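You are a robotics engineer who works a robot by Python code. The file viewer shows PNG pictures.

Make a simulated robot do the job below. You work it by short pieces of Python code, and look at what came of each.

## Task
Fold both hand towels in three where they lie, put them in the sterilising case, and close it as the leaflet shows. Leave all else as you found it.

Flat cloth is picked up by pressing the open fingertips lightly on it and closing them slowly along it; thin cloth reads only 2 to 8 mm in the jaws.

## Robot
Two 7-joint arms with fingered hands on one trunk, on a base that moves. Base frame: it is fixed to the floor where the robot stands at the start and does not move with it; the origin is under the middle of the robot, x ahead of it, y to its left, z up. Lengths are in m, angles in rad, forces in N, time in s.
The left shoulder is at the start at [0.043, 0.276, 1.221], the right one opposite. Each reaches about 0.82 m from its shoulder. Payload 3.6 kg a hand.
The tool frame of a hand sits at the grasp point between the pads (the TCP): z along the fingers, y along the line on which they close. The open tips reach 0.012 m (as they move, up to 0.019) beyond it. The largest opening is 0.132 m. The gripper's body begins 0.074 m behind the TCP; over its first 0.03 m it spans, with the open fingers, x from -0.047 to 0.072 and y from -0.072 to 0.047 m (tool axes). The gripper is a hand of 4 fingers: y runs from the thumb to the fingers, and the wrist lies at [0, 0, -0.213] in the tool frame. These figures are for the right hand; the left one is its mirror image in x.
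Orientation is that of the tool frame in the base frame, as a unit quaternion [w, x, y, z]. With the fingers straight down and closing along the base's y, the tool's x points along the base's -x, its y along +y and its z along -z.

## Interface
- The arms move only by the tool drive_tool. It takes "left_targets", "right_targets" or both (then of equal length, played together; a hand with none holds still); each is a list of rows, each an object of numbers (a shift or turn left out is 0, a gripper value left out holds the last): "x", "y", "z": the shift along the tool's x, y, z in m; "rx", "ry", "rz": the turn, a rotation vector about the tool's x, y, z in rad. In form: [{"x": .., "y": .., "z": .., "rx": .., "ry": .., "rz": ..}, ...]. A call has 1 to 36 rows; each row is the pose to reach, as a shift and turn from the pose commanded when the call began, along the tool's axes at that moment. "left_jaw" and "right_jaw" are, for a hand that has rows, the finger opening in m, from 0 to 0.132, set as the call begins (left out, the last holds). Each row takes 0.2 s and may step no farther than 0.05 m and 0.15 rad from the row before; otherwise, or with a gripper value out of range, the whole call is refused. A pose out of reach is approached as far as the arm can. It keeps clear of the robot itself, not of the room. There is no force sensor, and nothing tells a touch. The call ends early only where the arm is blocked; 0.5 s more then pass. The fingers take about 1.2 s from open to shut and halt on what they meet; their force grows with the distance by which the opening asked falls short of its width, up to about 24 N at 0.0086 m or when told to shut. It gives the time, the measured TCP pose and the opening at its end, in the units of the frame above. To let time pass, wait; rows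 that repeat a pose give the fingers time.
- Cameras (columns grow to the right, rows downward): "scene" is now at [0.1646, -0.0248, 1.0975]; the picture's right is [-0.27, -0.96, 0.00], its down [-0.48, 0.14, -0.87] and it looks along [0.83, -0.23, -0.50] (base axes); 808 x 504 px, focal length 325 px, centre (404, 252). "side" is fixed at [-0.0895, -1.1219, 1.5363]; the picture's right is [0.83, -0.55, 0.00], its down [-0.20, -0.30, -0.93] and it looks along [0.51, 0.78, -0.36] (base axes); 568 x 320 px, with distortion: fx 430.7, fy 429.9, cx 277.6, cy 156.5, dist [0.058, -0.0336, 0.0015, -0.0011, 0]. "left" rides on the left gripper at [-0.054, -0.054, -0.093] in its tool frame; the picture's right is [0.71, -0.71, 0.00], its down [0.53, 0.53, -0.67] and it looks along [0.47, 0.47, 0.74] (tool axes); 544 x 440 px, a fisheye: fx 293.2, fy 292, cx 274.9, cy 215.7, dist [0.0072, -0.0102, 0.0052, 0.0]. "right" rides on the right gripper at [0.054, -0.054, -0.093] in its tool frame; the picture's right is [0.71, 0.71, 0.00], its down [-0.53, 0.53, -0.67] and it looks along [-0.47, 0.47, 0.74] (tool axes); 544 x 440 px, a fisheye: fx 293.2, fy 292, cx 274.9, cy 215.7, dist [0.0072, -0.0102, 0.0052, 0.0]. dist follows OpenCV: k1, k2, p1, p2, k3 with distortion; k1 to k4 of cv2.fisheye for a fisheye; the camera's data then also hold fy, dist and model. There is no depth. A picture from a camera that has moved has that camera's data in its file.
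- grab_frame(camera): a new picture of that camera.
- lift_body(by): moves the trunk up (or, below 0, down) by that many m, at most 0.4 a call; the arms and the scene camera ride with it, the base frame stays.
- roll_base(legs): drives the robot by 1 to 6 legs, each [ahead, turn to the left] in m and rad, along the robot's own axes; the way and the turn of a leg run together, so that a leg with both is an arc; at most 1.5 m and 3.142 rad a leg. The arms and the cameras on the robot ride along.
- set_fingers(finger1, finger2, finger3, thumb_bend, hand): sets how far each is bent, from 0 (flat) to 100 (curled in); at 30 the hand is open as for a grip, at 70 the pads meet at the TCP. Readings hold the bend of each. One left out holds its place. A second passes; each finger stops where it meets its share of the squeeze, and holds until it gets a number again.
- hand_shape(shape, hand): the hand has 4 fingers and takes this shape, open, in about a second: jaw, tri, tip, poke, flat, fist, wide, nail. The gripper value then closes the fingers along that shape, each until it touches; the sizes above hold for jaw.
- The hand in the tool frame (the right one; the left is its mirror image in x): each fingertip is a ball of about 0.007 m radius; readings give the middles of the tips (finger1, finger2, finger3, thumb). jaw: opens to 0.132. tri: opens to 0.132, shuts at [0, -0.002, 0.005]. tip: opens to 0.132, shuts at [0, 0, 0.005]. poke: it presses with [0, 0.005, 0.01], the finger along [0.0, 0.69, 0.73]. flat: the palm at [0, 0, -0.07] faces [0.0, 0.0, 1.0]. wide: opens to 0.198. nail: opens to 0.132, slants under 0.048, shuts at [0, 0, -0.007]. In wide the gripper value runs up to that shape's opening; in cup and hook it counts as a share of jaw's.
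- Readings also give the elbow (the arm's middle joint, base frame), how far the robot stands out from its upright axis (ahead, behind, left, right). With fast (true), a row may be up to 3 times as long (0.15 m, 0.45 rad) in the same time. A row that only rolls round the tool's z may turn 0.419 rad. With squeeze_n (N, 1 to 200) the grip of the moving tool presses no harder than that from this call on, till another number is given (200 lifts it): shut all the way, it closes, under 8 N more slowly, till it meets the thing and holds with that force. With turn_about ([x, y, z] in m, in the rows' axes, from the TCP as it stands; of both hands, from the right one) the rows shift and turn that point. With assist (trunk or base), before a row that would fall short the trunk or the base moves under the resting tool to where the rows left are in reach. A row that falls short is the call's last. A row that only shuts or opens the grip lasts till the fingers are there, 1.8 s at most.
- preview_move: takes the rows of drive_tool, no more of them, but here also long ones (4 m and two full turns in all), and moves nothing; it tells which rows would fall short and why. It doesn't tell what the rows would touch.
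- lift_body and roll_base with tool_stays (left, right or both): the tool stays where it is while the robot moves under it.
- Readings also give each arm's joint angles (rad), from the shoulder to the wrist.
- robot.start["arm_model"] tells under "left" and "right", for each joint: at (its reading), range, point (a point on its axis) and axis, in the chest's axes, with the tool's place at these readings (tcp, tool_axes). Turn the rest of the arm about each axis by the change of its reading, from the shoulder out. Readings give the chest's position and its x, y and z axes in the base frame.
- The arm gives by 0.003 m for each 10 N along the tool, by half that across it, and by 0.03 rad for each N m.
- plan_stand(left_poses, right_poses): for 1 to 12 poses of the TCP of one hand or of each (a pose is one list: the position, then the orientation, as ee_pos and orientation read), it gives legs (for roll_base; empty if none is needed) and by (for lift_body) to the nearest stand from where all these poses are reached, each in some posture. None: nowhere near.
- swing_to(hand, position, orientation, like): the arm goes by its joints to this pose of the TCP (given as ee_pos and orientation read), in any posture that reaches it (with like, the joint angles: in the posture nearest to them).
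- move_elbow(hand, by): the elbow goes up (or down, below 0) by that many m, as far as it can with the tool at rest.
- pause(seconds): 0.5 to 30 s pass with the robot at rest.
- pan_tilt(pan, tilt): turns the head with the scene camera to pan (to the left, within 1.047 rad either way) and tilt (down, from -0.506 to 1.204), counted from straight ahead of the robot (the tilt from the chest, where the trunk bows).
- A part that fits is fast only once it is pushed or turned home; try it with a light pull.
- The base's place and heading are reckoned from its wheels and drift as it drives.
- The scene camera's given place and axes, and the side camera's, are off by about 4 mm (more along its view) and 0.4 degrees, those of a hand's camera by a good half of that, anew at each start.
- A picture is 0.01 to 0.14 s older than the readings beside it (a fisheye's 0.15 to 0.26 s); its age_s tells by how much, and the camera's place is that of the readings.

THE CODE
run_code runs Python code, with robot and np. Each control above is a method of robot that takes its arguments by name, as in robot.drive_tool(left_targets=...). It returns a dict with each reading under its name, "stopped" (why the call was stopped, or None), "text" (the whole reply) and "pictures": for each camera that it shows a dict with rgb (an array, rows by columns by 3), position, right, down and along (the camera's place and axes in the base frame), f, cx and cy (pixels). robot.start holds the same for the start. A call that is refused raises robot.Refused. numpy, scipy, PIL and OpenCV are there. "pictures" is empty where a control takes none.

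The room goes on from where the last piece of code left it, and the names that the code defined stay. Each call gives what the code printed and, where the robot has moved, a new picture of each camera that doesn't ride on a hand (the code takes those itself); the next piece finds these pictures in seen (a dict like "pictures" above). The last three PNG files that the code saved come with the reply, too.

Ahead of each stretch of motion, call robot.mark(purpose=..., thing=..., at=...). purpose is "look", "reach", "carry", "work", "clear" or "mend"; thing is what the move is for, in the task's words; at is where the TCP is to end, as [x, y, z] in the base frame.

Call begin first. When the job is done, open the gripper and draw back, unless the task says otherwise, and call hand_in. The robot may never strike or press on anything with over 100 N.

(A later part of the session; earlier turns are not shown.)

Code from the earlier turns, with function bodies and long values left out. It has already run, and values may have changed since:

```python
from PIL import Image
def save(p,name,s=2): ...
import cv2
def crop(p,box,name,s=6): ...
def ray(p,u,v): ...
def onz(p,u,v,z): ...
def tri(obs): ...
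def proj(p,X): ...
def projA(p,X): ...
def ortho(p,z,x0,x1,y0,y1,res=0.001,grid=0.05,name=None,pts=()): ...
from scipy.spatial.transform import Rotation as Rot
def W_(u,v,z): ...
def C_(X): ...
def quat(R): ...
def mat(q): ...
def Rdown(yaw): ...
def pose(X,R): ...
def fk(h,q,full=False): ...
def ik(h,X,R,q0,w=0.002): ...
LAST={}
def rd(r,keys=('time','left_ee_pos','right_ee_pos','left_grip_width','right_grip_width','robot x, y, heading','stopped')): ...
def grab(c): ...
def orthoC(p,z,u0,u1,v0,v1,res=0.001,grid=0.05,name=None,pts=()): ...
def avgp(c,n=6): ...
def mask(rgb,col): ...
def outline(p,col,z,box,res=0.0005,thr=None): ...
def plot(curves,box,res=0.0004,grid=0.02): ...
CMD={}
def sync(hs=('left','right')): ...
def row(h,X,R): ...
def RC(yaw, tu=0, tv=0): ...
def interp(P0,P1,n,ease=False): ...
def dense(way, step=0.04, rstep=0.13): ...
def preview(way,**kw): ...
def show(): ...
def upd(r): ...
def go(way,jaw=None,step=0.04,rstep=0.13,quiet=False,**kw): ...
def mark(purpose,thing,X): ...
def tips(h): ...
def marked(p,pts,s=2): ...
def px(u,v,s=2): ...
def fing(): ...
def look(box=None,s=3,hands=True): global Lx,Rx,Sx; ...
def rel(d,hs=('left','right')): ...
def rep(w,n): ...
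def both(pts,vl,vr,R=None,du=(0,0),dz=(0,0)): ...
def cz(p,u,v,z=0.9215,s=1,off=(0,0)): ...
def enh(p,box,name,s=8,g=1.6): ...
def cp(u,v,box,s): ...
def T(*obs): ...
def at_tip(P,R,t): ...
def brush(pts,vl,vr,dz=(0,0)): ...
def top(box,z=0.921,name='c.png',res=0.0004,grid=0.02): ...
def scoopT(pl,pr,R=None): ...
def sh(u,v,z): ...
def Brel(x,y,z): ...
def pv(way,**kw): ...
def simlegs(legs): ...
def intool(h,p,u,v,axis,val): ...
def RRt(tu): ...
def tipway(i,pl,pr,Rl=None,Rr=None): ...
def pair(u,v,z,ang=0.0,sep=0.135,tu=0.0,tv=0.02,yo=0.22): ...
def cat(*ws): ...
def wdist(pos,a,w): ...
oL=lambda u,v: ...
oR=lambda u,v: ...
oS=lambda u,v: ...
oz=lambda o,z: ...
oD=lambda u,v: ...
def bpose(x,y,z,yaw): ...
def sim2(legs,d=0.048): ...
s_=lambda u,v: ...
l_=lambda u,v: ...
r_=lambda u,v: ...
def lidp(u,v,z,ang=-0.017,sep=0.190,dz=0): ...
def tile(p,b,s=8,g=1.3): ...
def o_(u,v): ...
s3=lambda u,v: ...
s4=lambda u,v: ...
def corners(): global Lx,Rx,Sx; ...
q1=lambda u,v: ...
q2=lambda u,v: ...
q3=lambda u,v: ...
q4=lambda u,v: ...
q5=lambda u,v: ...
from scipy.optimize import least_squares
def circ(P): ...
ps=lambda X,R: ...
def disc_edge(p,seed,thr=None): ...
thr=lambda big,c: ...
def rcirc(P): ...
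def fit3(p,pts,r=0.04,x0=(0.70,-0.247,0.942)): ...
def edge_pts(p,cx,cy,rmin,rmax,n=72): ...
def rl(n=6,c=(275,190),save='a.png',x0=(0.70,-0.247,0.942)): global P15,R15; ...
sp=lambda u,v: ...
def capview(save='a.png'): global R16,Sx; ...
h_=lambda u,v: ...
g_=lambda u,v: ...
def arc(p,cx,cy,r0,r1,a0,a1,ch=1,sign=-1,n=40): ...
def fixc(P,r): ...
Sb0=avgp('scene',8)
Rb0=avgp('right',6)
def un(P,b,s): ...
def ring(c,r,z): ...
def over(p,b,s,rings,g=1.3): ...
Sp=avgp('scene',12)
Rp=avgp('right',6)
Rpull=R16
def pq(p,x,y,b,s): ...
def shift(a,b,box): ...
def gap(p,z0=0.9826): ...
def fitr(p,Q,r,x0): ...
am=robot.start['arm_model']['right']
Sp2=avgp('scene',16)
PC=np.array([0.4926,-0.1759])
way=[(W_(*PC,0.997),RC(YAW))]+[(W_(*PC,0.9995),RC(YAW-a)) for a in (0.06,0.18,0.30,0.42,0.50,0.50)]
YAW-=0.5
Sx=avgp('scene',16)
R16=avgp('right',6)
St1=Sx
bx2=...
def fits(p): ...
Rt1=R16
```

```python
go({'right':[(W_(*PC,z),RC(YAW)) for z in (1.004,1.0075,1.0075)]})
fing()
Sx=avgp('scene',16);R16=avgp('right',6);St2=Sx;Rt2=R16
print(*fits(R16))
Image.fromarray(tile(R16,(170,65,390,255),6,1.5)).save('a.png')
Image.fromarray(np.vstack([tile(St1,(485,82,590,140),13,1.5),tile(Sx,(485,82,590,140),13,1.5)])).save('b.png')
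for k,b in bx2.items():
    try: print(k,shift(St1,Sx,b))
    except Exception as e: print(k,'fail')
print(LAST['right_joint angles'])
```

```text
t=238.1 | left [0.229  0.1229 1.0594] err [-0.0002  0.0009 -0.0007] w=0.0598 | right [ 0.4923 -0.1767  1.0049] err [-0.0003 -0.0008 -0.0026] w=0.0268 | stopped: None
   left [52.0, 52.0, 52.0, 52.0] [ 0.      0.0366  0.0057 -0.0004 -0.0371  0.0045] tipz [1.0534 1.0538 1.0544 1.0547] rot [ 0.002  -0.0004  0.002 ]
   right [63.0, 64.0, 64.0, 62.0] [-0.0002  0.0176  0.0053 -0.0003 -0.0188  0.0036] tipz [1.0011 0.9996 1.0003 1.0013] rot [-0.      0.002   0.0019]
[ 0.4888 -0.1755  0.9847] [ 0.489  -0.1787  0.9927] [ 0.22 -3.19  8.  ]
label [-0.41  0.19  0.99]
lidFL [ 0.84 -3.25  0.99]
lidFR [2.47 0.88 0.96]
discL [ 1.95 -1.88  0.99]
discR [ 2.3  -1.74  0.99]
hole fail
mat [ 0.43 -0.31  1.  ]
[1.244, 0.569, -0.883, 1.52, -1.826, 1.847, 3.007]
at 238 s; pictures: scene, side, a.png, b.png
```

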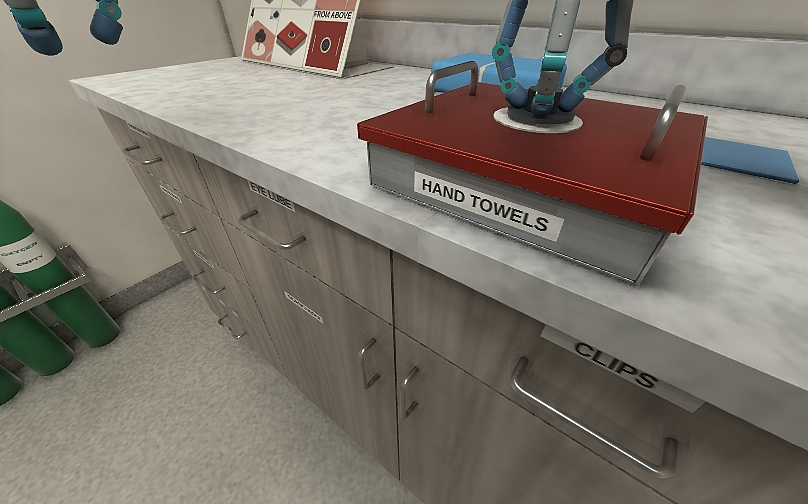

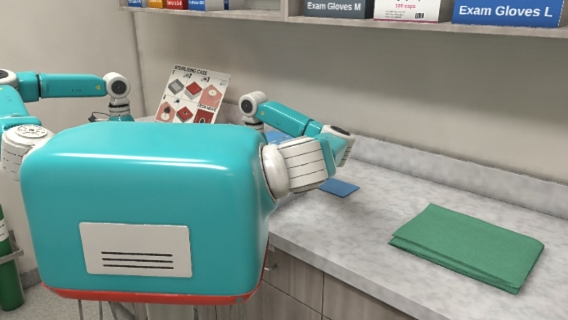

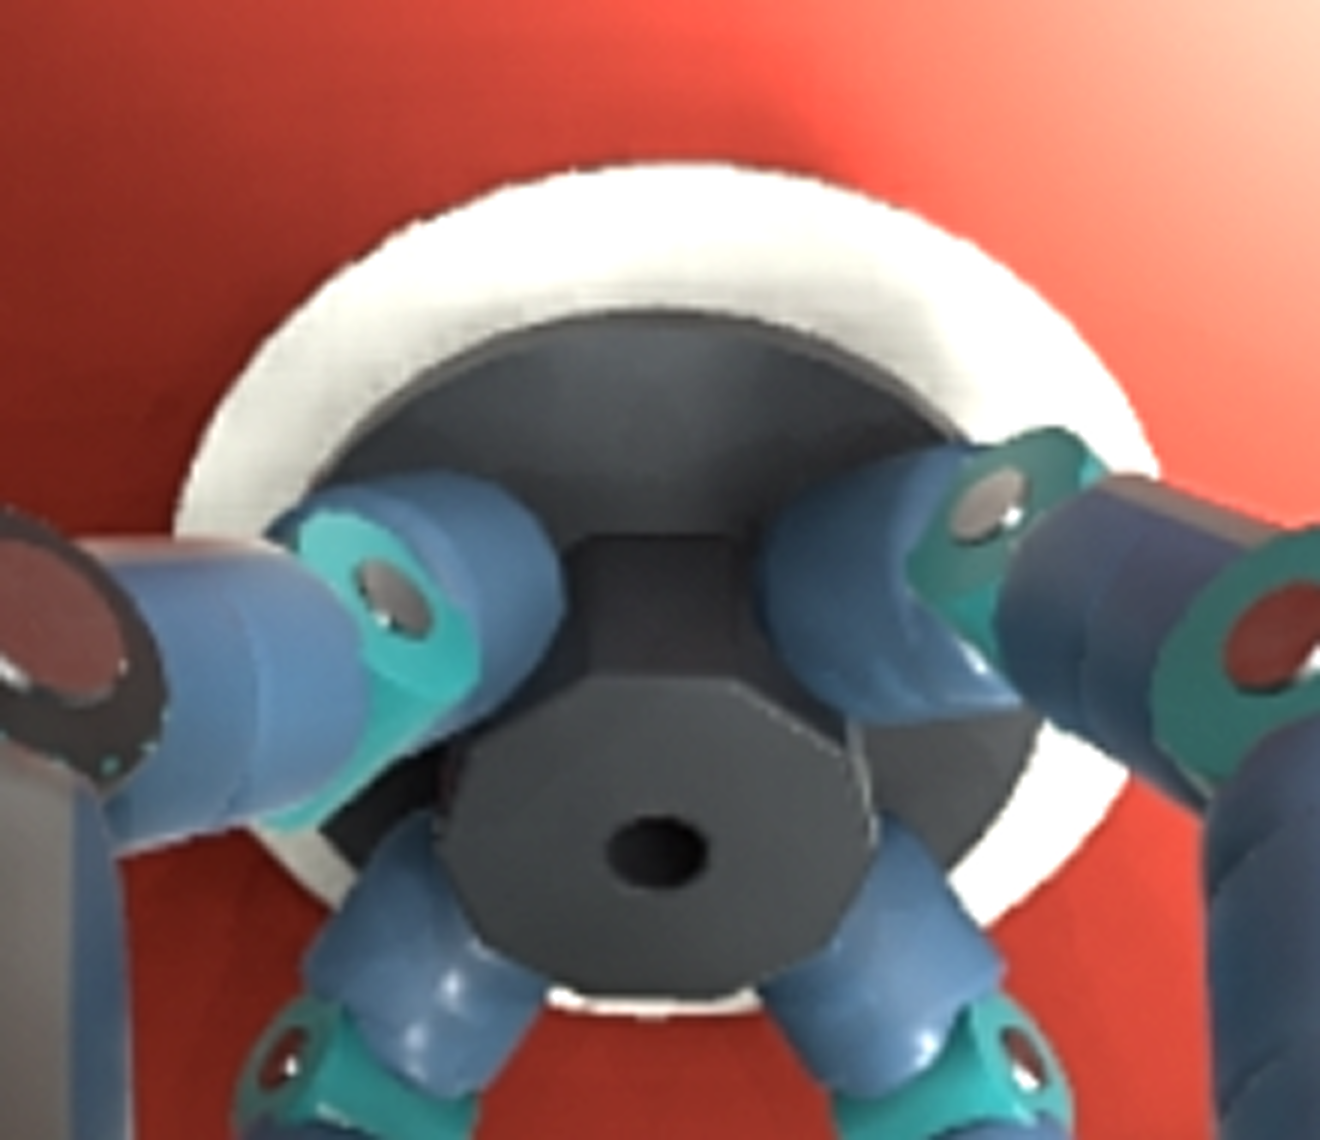

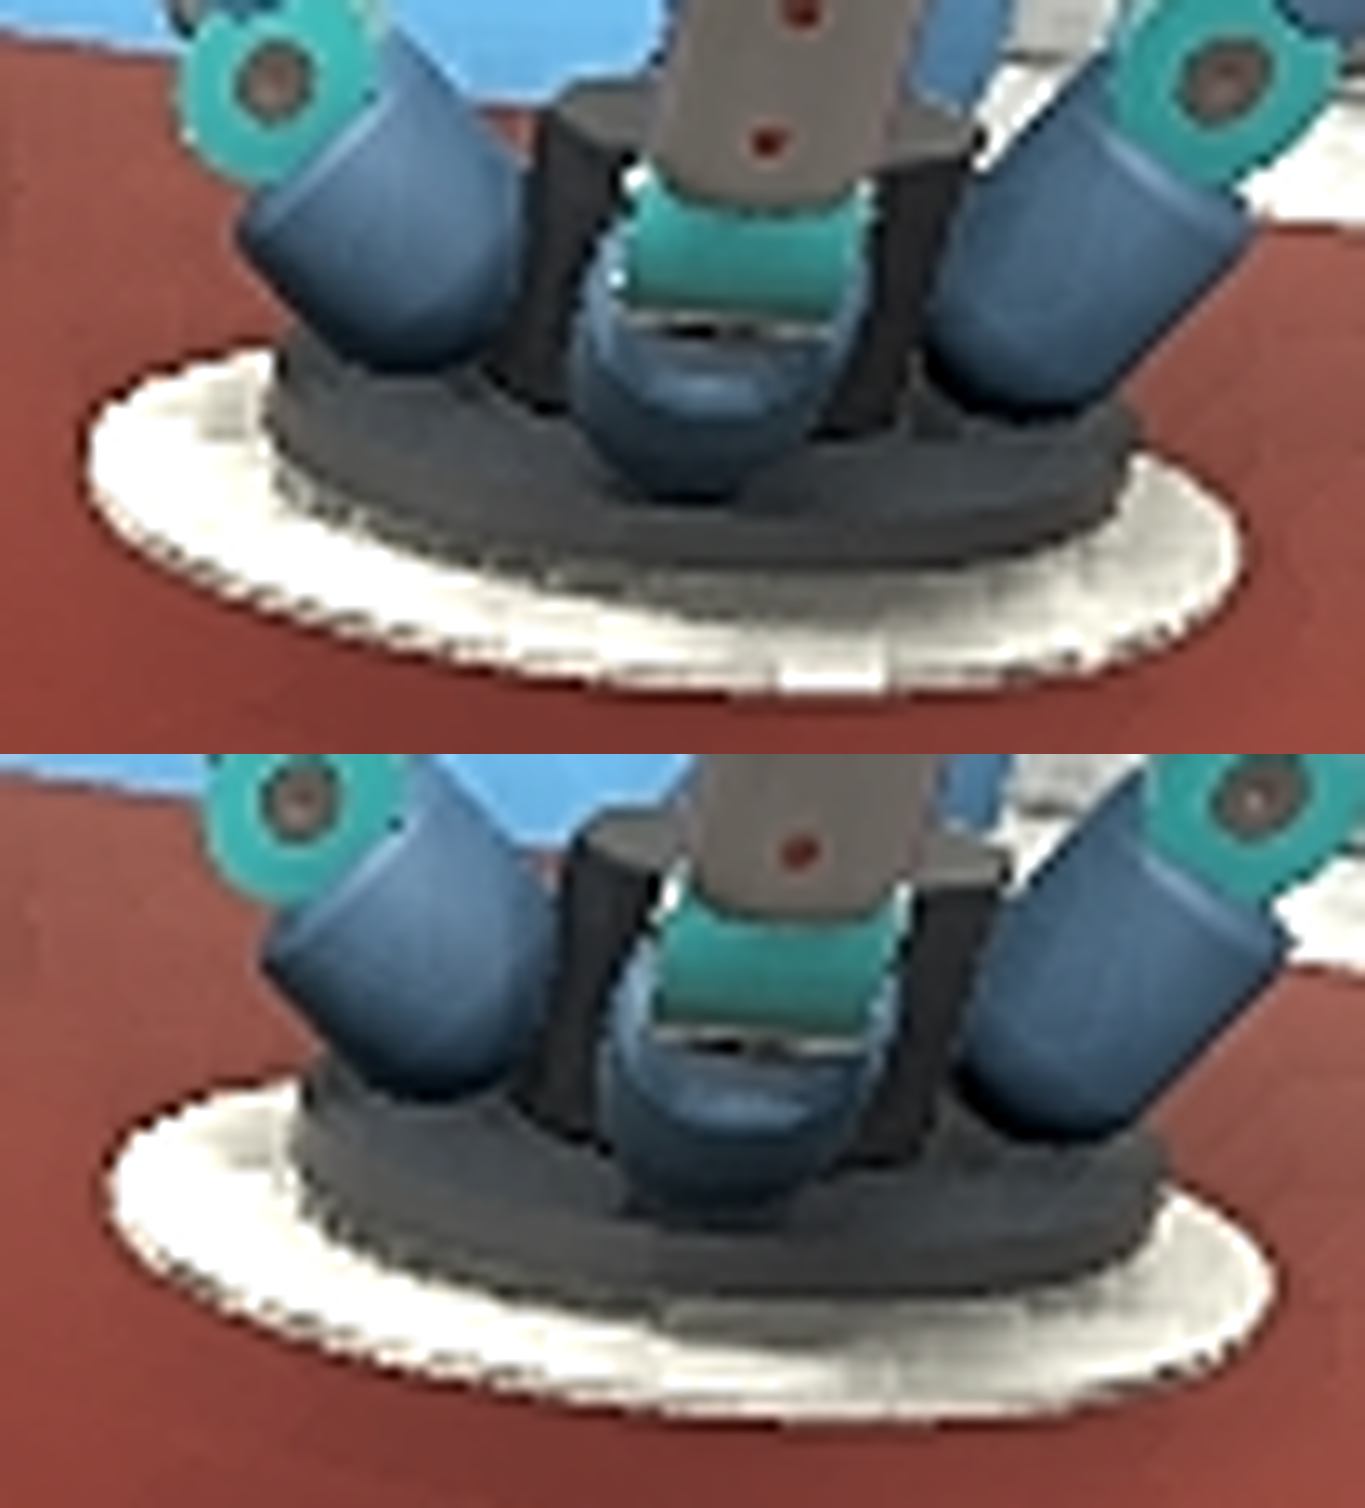

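```python
def roll(angs,dz=None,**kw):
    # angs: cumulative clockwise angles (rad) about the tool's z
    global YAW
    rows=[{'rz':float(a)} for a in angs]
    r=upd(robot.drive_tool(right_targets=rows,**kw))
    if r.get('stopped'): print('STOPPED',r['text'])
    X,R=CMD['right'];CMD['right']=(X,R@Rot.from_rotvec([0,0,angs[-1]]).as_matrix());YAW-=angs[-1]
    show();print('  j',LAST['right_joint angles'],'rot err',C_(Rot.from_matrix(mat(LAST['right_orientation'])@CMD['right'][1].T).as_rotvec()))
    return r
wind=-8*np.pi/5
angs=np.linspace(0,wind,14)[1:]
print(robot.preview_move(right_targets=[{'rz':float(a)} for a in angs])['text'][:300])
mark('work','filter cap of the sterilising case',W_(*PC,1.002))
go({'right':[(W_(*PC,1.002),RC(YAW))]})
go({'right':[(W_(*PC,z),RC(YAW)) for z in (1.002,1.003,1.005)]},jaw=0.05)
fing()
if LAST['right_grip_width']>0.04:
    roll(angs)
fing()
Sx=avgp('scene',12);R16=avgp('right',6)
Image.fromarray(tile(R16,(150,45,410,275),5,1.3)).save('a.png')
Image.fromarray(tile(Sx,(475,62,600,140),12,1.5)).save('b.png')
for k,b in bx2.items():
    try: print(k,shift(St1,Sx,b))
    except Exception as e: print(k,'fail')
```

```text
every row is in reach
right fingertips at the last pose, as now bent (base frame): [[0.507, -0.034, 1.003], [0.533, -0.033, 1.002], [0.534, -0.058, 1.002], [0.508, -0.061, 1.003]]
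t=238.8 | left [0.2285 0.1229 1.0592] err [-0.0007  0.0009 -0.0009] w=0.0598 | right [ 0.4926 -0.1762  1.0045] err [-0.     -0.0003  0.0025] w=0.0268 | stopped: None
t=241.2 | left [0.2287 0.1229 1.0595] err [-0.0005  0.0009 -0.0006] w=0.0598 | right [ 0.4914 -0.1755  1.0059] err [-0.0012  0.0004  0.0009] w=0.0481 | stopped: None
   left [52.0, 52.0, 52.0, 52.0] [ 0.      0.0366  0.0057 -0.0004 -0.0371  0.0045] tipz [1.0535 1.0539 1.0545 1.0549] rot [ 0.0039 -0.0008  0.002 ]
   right [54.0, 55.0, 55.0, 56.0] [ 0.0001  0.0322  0.0044  0.0003 -0.0316  0.0051] tipz [0.9997 1.0015 1.0006 1.0008] rot [-0.      0.002   0.0019]
t=244.3 | left [0.2287 0.1231 1.0591] err [-0.0005  0.001  -0.001 ] w=0.0598 | right [ 0.4927 -0.1759  1.0051] err [0.0001 0.     0.0001] w=0.0481 | stopped: None
  j [1.401, 0.667, -1.145, 1.525, -1.634, 1.648, -1.99] rot err [0.    0.    0.005]
   left [52.0, 52.0, 52.0, 52.0] [ 0.      0.0366  0.0057 -0.0004 -0.0371  0.0045] tipz [1.0531 1.0535 1.0541 1.0545] rot [ 0.0039 -0.0008  0.002 ]
   right [54.0, 55.0, 55.0, 56.0] [ 0.0001  0.0322  0.0044  0.0003 -0.0316  0.0051] tipz [0.9988 1.0007 0.9999 1.    ] rot [0.    0.    0.005]
label [-0.33 -0.08  0.99]
lidFL [ 1.39 -0.45  0.99]
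lidFR [1.72 0.17 1.  ]
discL [1.05 0.46 0.93]
discR [ 1.72 -0.08  0.99]
hole fail
mat [ 0.33 -0.52  0.98]
at 244 s; pictures: scene, side, a.png, b.png
```

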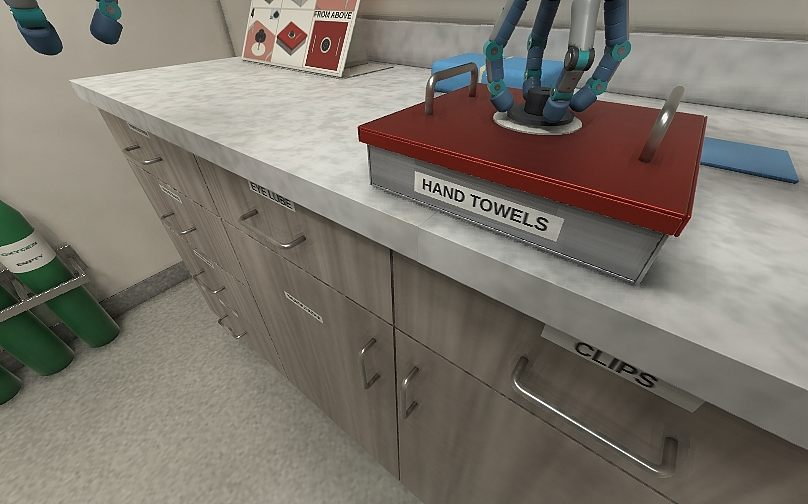

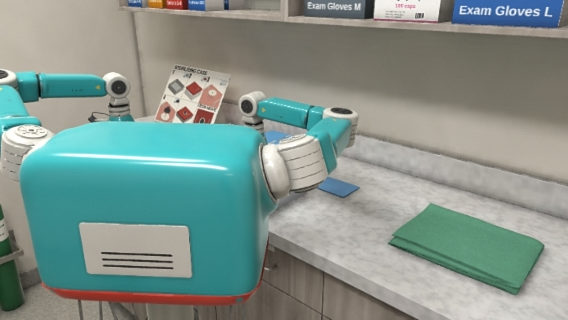

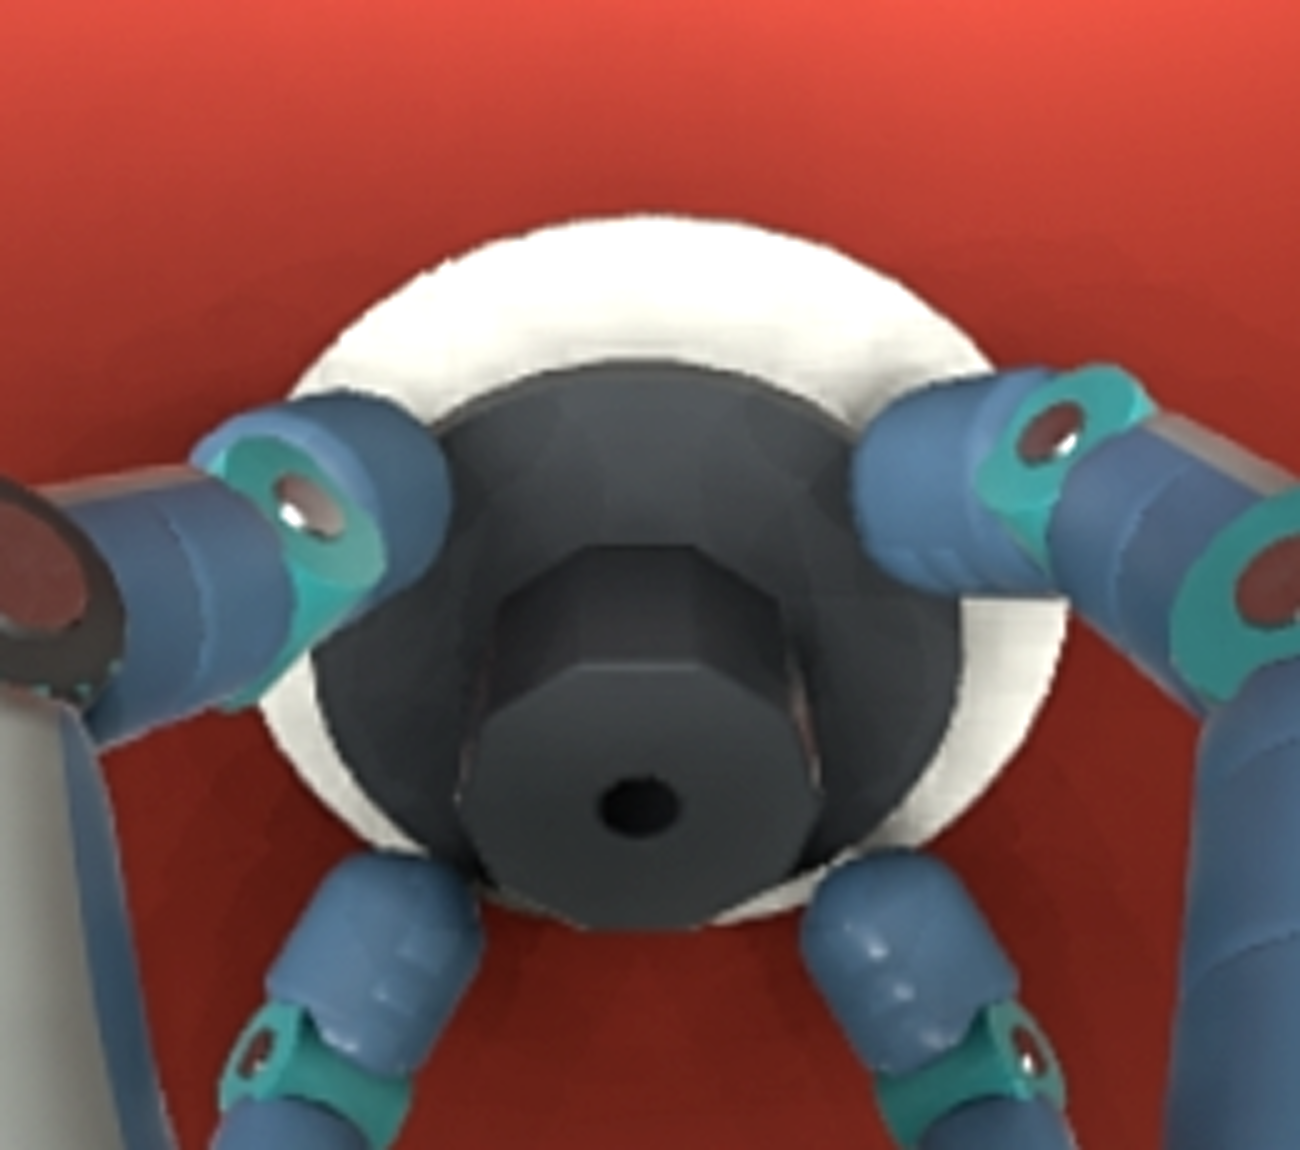

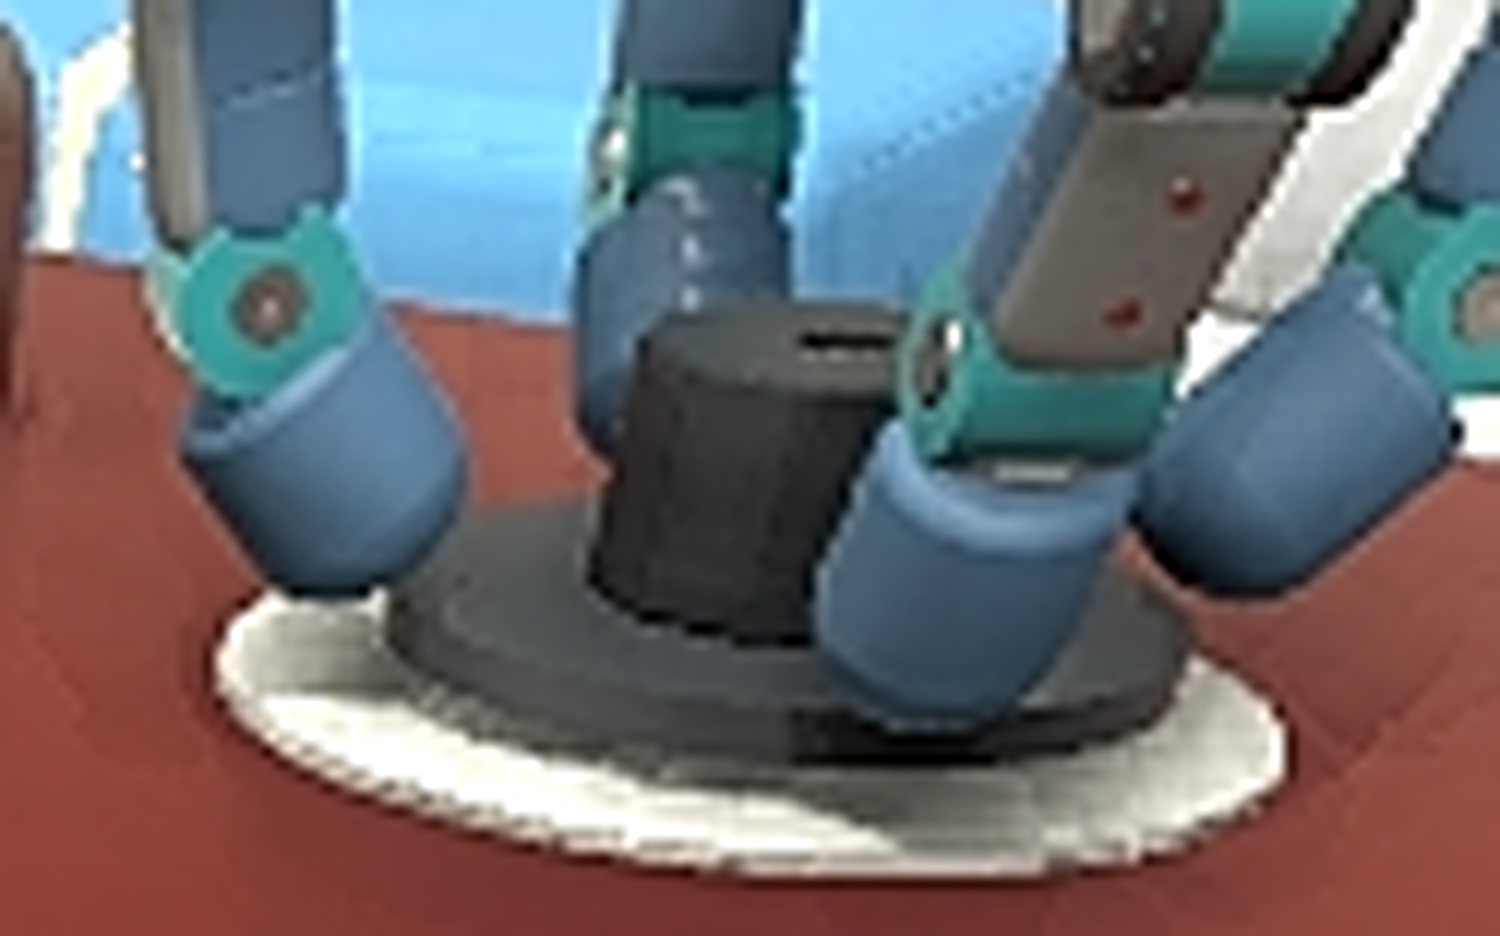

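```python
go({'right':[(W_(*PC,z),RC(YAW)) for z in (1.004,1.003,1.003)]},jaw=0.0,squeeze_n=14)
fing()
if LAST['right_grip_width']>0.031:
    r=upd(robot.drive_tool(right_targets=[{}],right_jaw=0.0));show()
go({'right':[(W_(*PC,1.0015),RC(YAW))]})
Ra=avgp('right',6);Sa=avgp('scene',12);print(*fits(Ra))
roll(list(np.linspace(0,2.513,9)[1:])+[2.513])
fing()
Sx=avgp('scene',12);R16=avgp('right',6);print(*fits(R16))
Image.fromarray(tile(R16,(150,45,410,275),5,1.3)).save('a.png')
Image.fromarray(np.vstack([tile(Sa,(485,82,590,140),13,1.5),tile(Sx,(485,82,590,140),13,1.5)])).save('b.png')
for k,b in bx2.items():
    try: print(k,shift(Sa,Sx,b))
    except Exception as e: print(k,'fail')
```

```text
t=245.3 | left [0.2297 0.122  1.0596] err [ 0.0005 -0.     -0.0005] w=0.0598 | right [ 0.4927 -0.1755  1.0045] err [0.0001 0.0004 0.0015] w=0.0226 | stopped: None
   left [52.0, 52.0, 52.0, 52.0] [ 0.      0.0366  0.0057 -0.0004 -0.0371  0.0045] tipz [1.0536 1.054  1.0546 1.055 ] rot [ 0.0039 -0.0008  0.002 ]
   right [62.0, 62.0, 61.0, 63.0] [-0.0005  0.0196  0.005   0.0003 -0.0193  0.0062] tipz [0.9983 0.9995 0.9986 0.9983] rot [0.     0.     0.0013]
t=245.8 | left [0.2299 0.122  1.0596] err [ 0.0007 -0.0001 -0.0005] w=0.0598 | right [ 0.4914 -0.177   1.0032] err [-0.0012 -0.0011  0.0017] w=0.0236 | stopped: None
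[ 0.4916 -0.1767  0.9831] [ 0.491  -0.1778  0.9903] [-0.57 -1.17  7.11]
t=247.8 | left [0.2302 0.122  1.0598] err [ 0.001  -0.0001 -0.0003] w=0.0598 | right [ 0.4924 -0.1764  1.0028] err [-0.0002 -0.0005  0.0013] w=0.0236 | stopped: None
  j [1.356, 0.649, -1.075, 1.531, -1.682, 1.696, 0.518] rot err [ 0.0032 -0.0031  0.0076]
   left [52.0, 52.0, 52.0, 52.0] [ 0.      0.0366  0.0057 -0.0004 -0.0371  0.0045] tipz [1.0538 1.0542 1.0548 1.0552] rot [ 0.0039 -0.0008  0.002 ]
   right [63.0, 63.0, 63.0, 63.0] [ 0.0002  0.0187  0.0055  0.0007 -0.0188  0.0043] tipz [0.998  0.9972 0.9989 0.9986] rot [ 0.0032 -0.0031  0.0076]
[ 0.4908 -0.1786  0.9831] [ 0.4933 -0.1799  0.9893] [ 2.5  -1.33  6.19]
label [ 0.14 -1.48  0.99]
lidFL [-0.2  -1.54  0.99]
lidFR [ 1.28 -1.97  1.  ]
discL [ 0.35 -1.41  0.99]
discR [ 0.57 -1.29  0.97]
hole fail
mat [ 0.99 -1.11  1.  ]
at 248 s; pictures: scene, side, a.png, b.png
```

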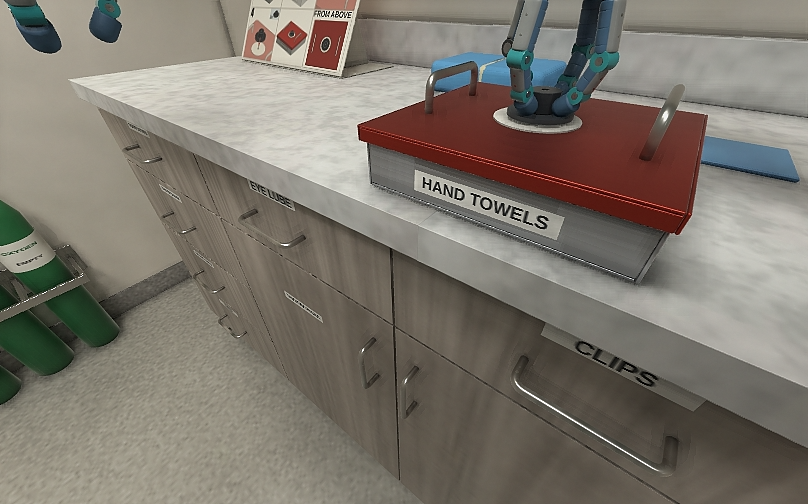

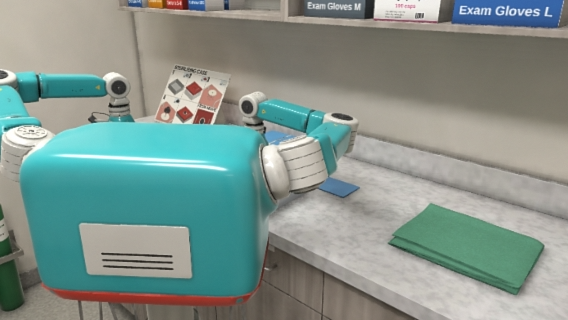

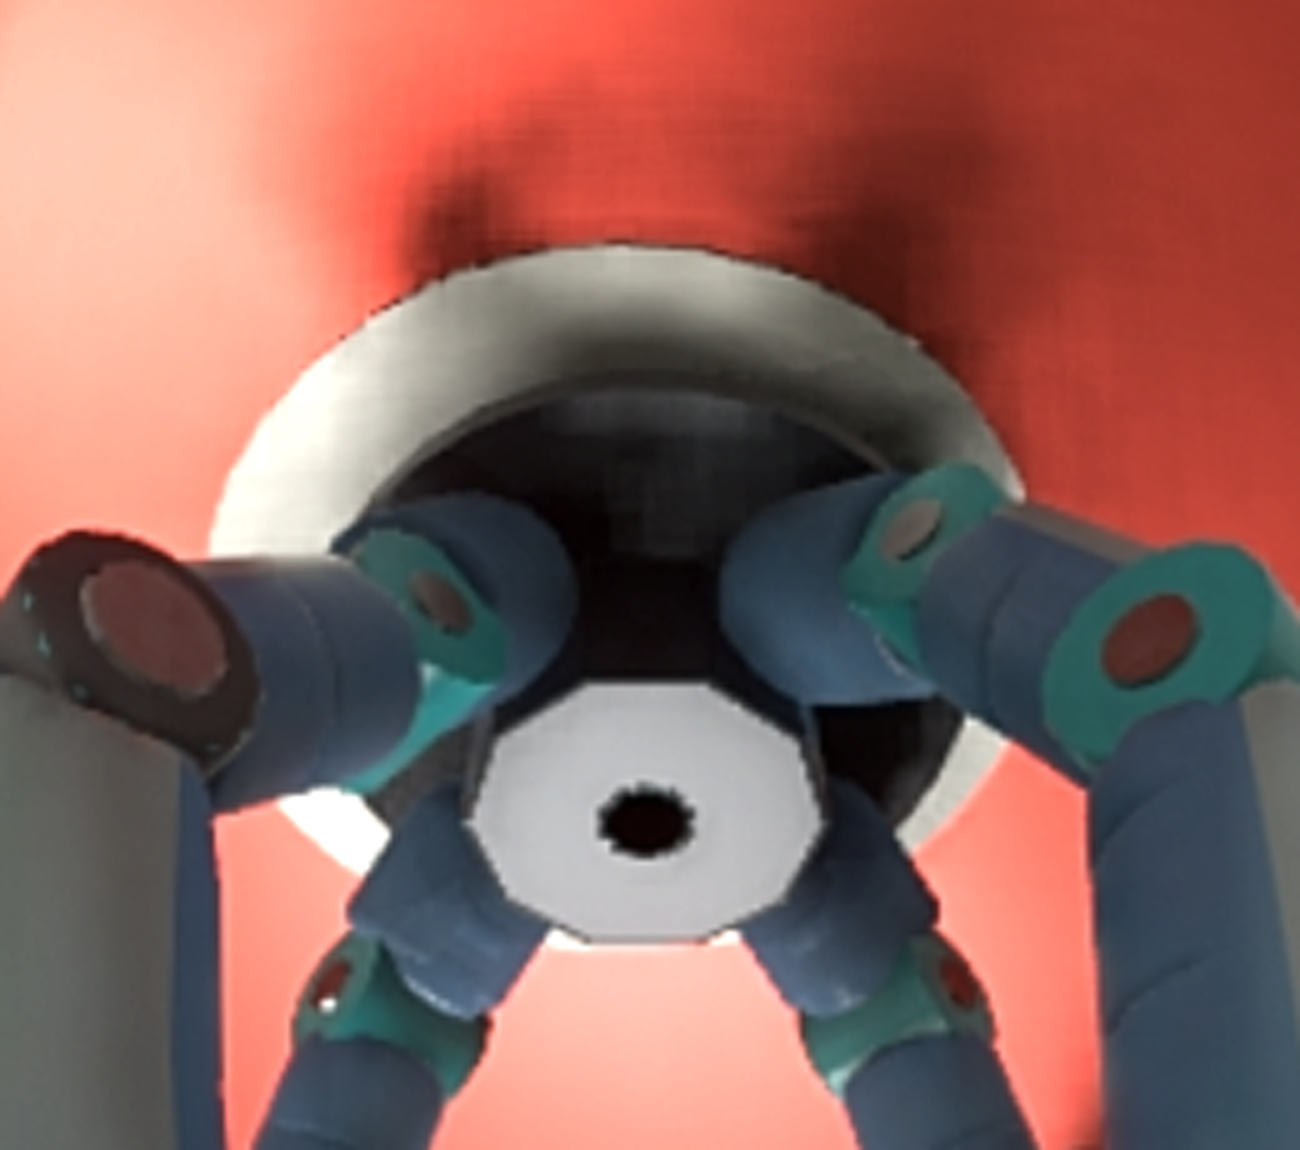

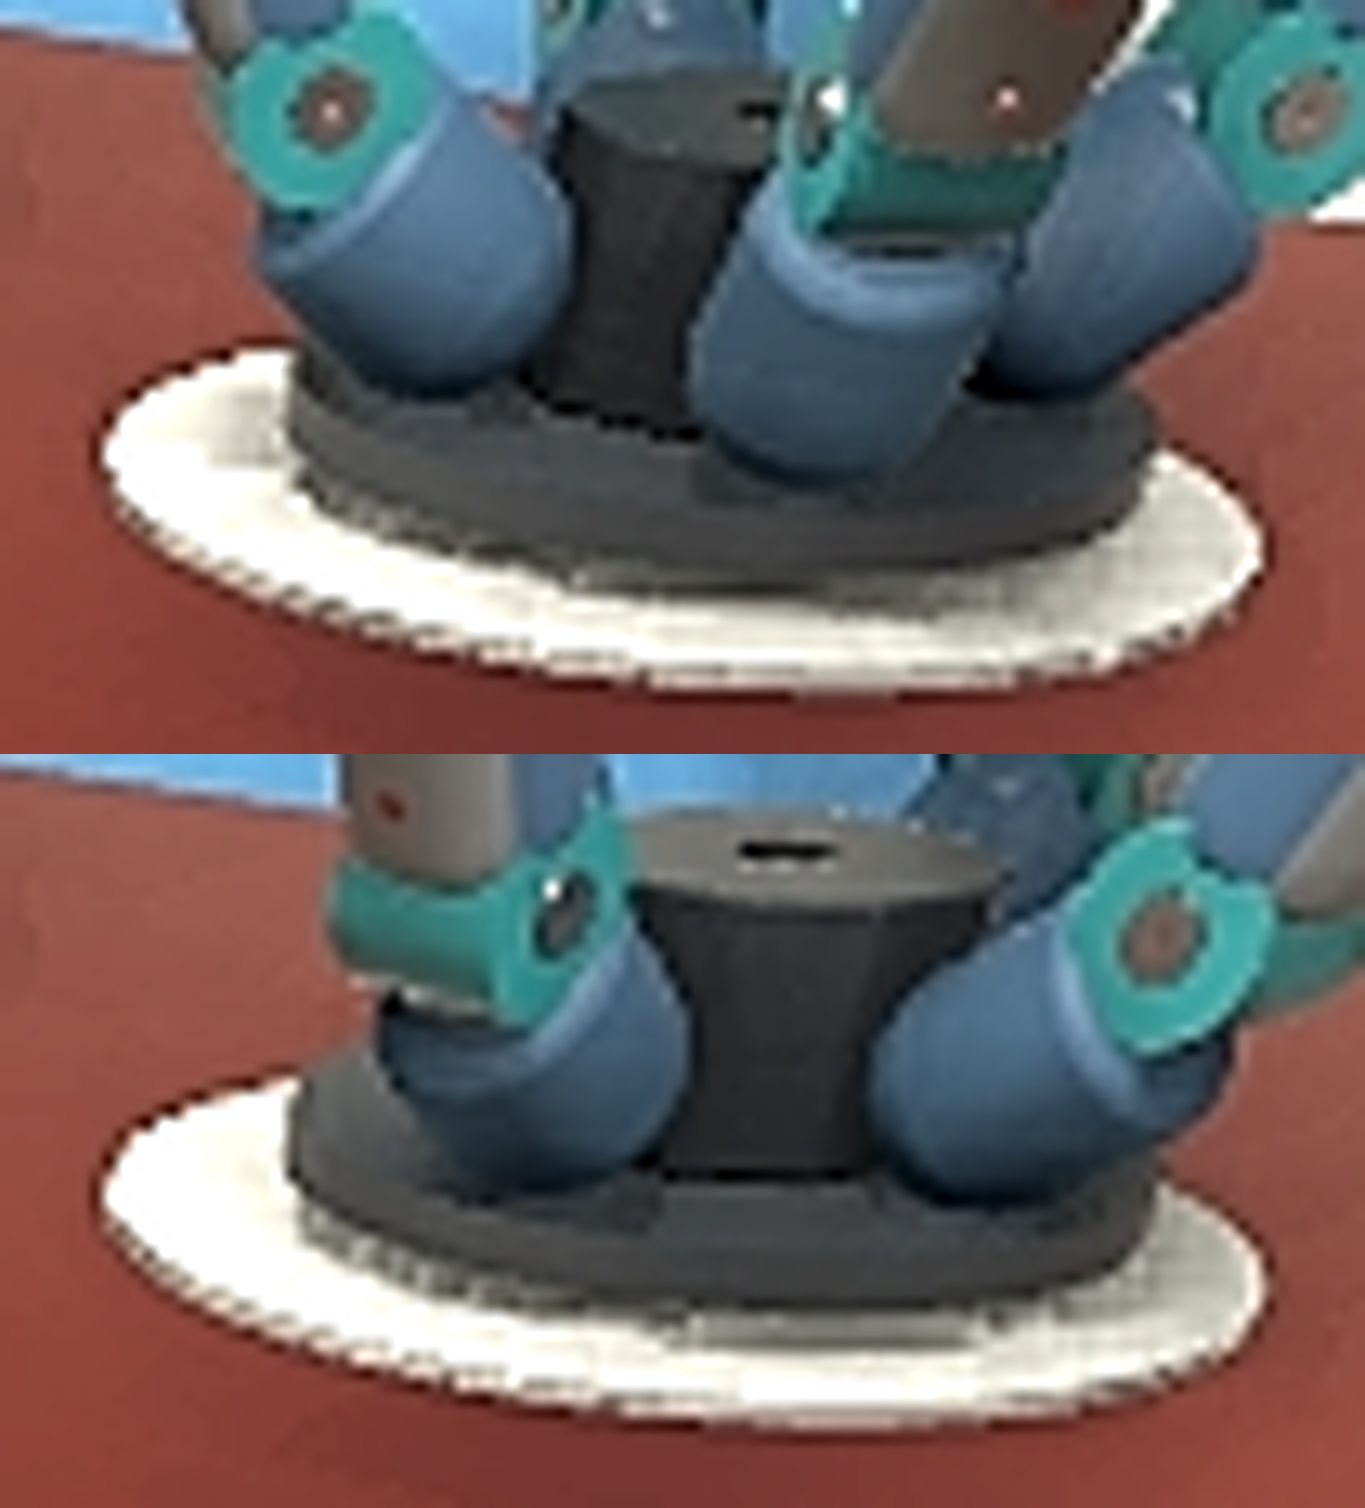

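```python
a=YAW-np.pi/4
roll(list(np.linspace(0,a,7)[1:])+[a])
def sgap(p):
    g=p['rgb'][...,1].astype(np.float32)
    # hole: darkest thin blob on the knob's top
    sub=g[86:99,538:554];bg=np.median(g[86:99,540:552]);k=np.unravel_index(np.argmin(cv2.blur(sub,(5,1))),sub.shape);y0,x0=k[0]+86,k[1]+538
    w=np.clip(np.median(g[y0-2:y0+3,x0-6:x0+7])-g[y0-2:y0+3,x0-5:x0+6]-6,0,None)
    hy=(w.sum(1)*np.arange(y0-2,y0+3)).sum()/w.sum();hx=(w.sum(0)*np.arange(x0-5,x0+6)).sum()/w.sum()
    # disc's front edge: last bright to red crossing
    ys=[]
    for x in range(530,560):
        c=g[126:142,x];i=np.max(np.where(c>85)[0]);ys.append(126+i+(c[i]-85)/(c[i]-c[i+1]))
    return round(float(hx),2),round(float(hy),2),round(float(np.mean(ys)),2),round(float(np.mean(ys)-hy),2)
def meas(ref=None):
    global Sx,R16
    Sx=avgp('scene',12);R16=avgp('right',6);print('hand',*fits(R16),'scene',sgap(Sx))
    Image.fromarray(tile(R16,(150,45,410,275),5,1.3)).save('a.png')
    Image.fromarray(np.vstack([tile(ref or Sb0,(485,82,590,140),13,1.5),tile(Sx,(485,82,590,140),13,1.5)])).save('b.png')
    print([(k,list(shift(Sb0,Sx,bx2[k])[:2])) for k in ('label','lidFL','lidFR','mat')])
print([sgap(p) for p in (Sb0,Sp,Sp2)])
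meas()
```

```text
t=249.4 | left [0.2298 0.1219 1.0596] err [ 0.0006 -0.0002 -0.0005] w=0.0598 | right [ 0.492  -0.1762  1.0025] err [-0.0006 -0.0003  0.001 ] w=0.0236 | stopped: None
  j [1.288, 0.6, -0.974, 1.518, -1.77, 1.778, 2.519] rot err [-0.0063  0.0004  0.0024]
[(543.73, 91.15, 135.21, 44.06), (542.92, 91.99, 135.61, 43.61), (543.95, 91.88, 135.67, 43.79)]
hand [ 0.4895 -0.175   0.9819] [ 0.4904 -0.1782  0.9886] [ 0.83 -3.16  6.7 ] scene (543.2, 94.3, 137.29, 42.98)
[('label', [np.float64(-0.36), np.float64(1.86)]), ('lidFL', [np.float64(0.29), np.float64(1.35)]), ('lidFR', [np.float64(-2.65), np.float64(-0.71)]), ('mat', [np.float64(-1.17), np.float64(1.4)])]
at 249 s; pictures: scene, side, a.png, b.png
```

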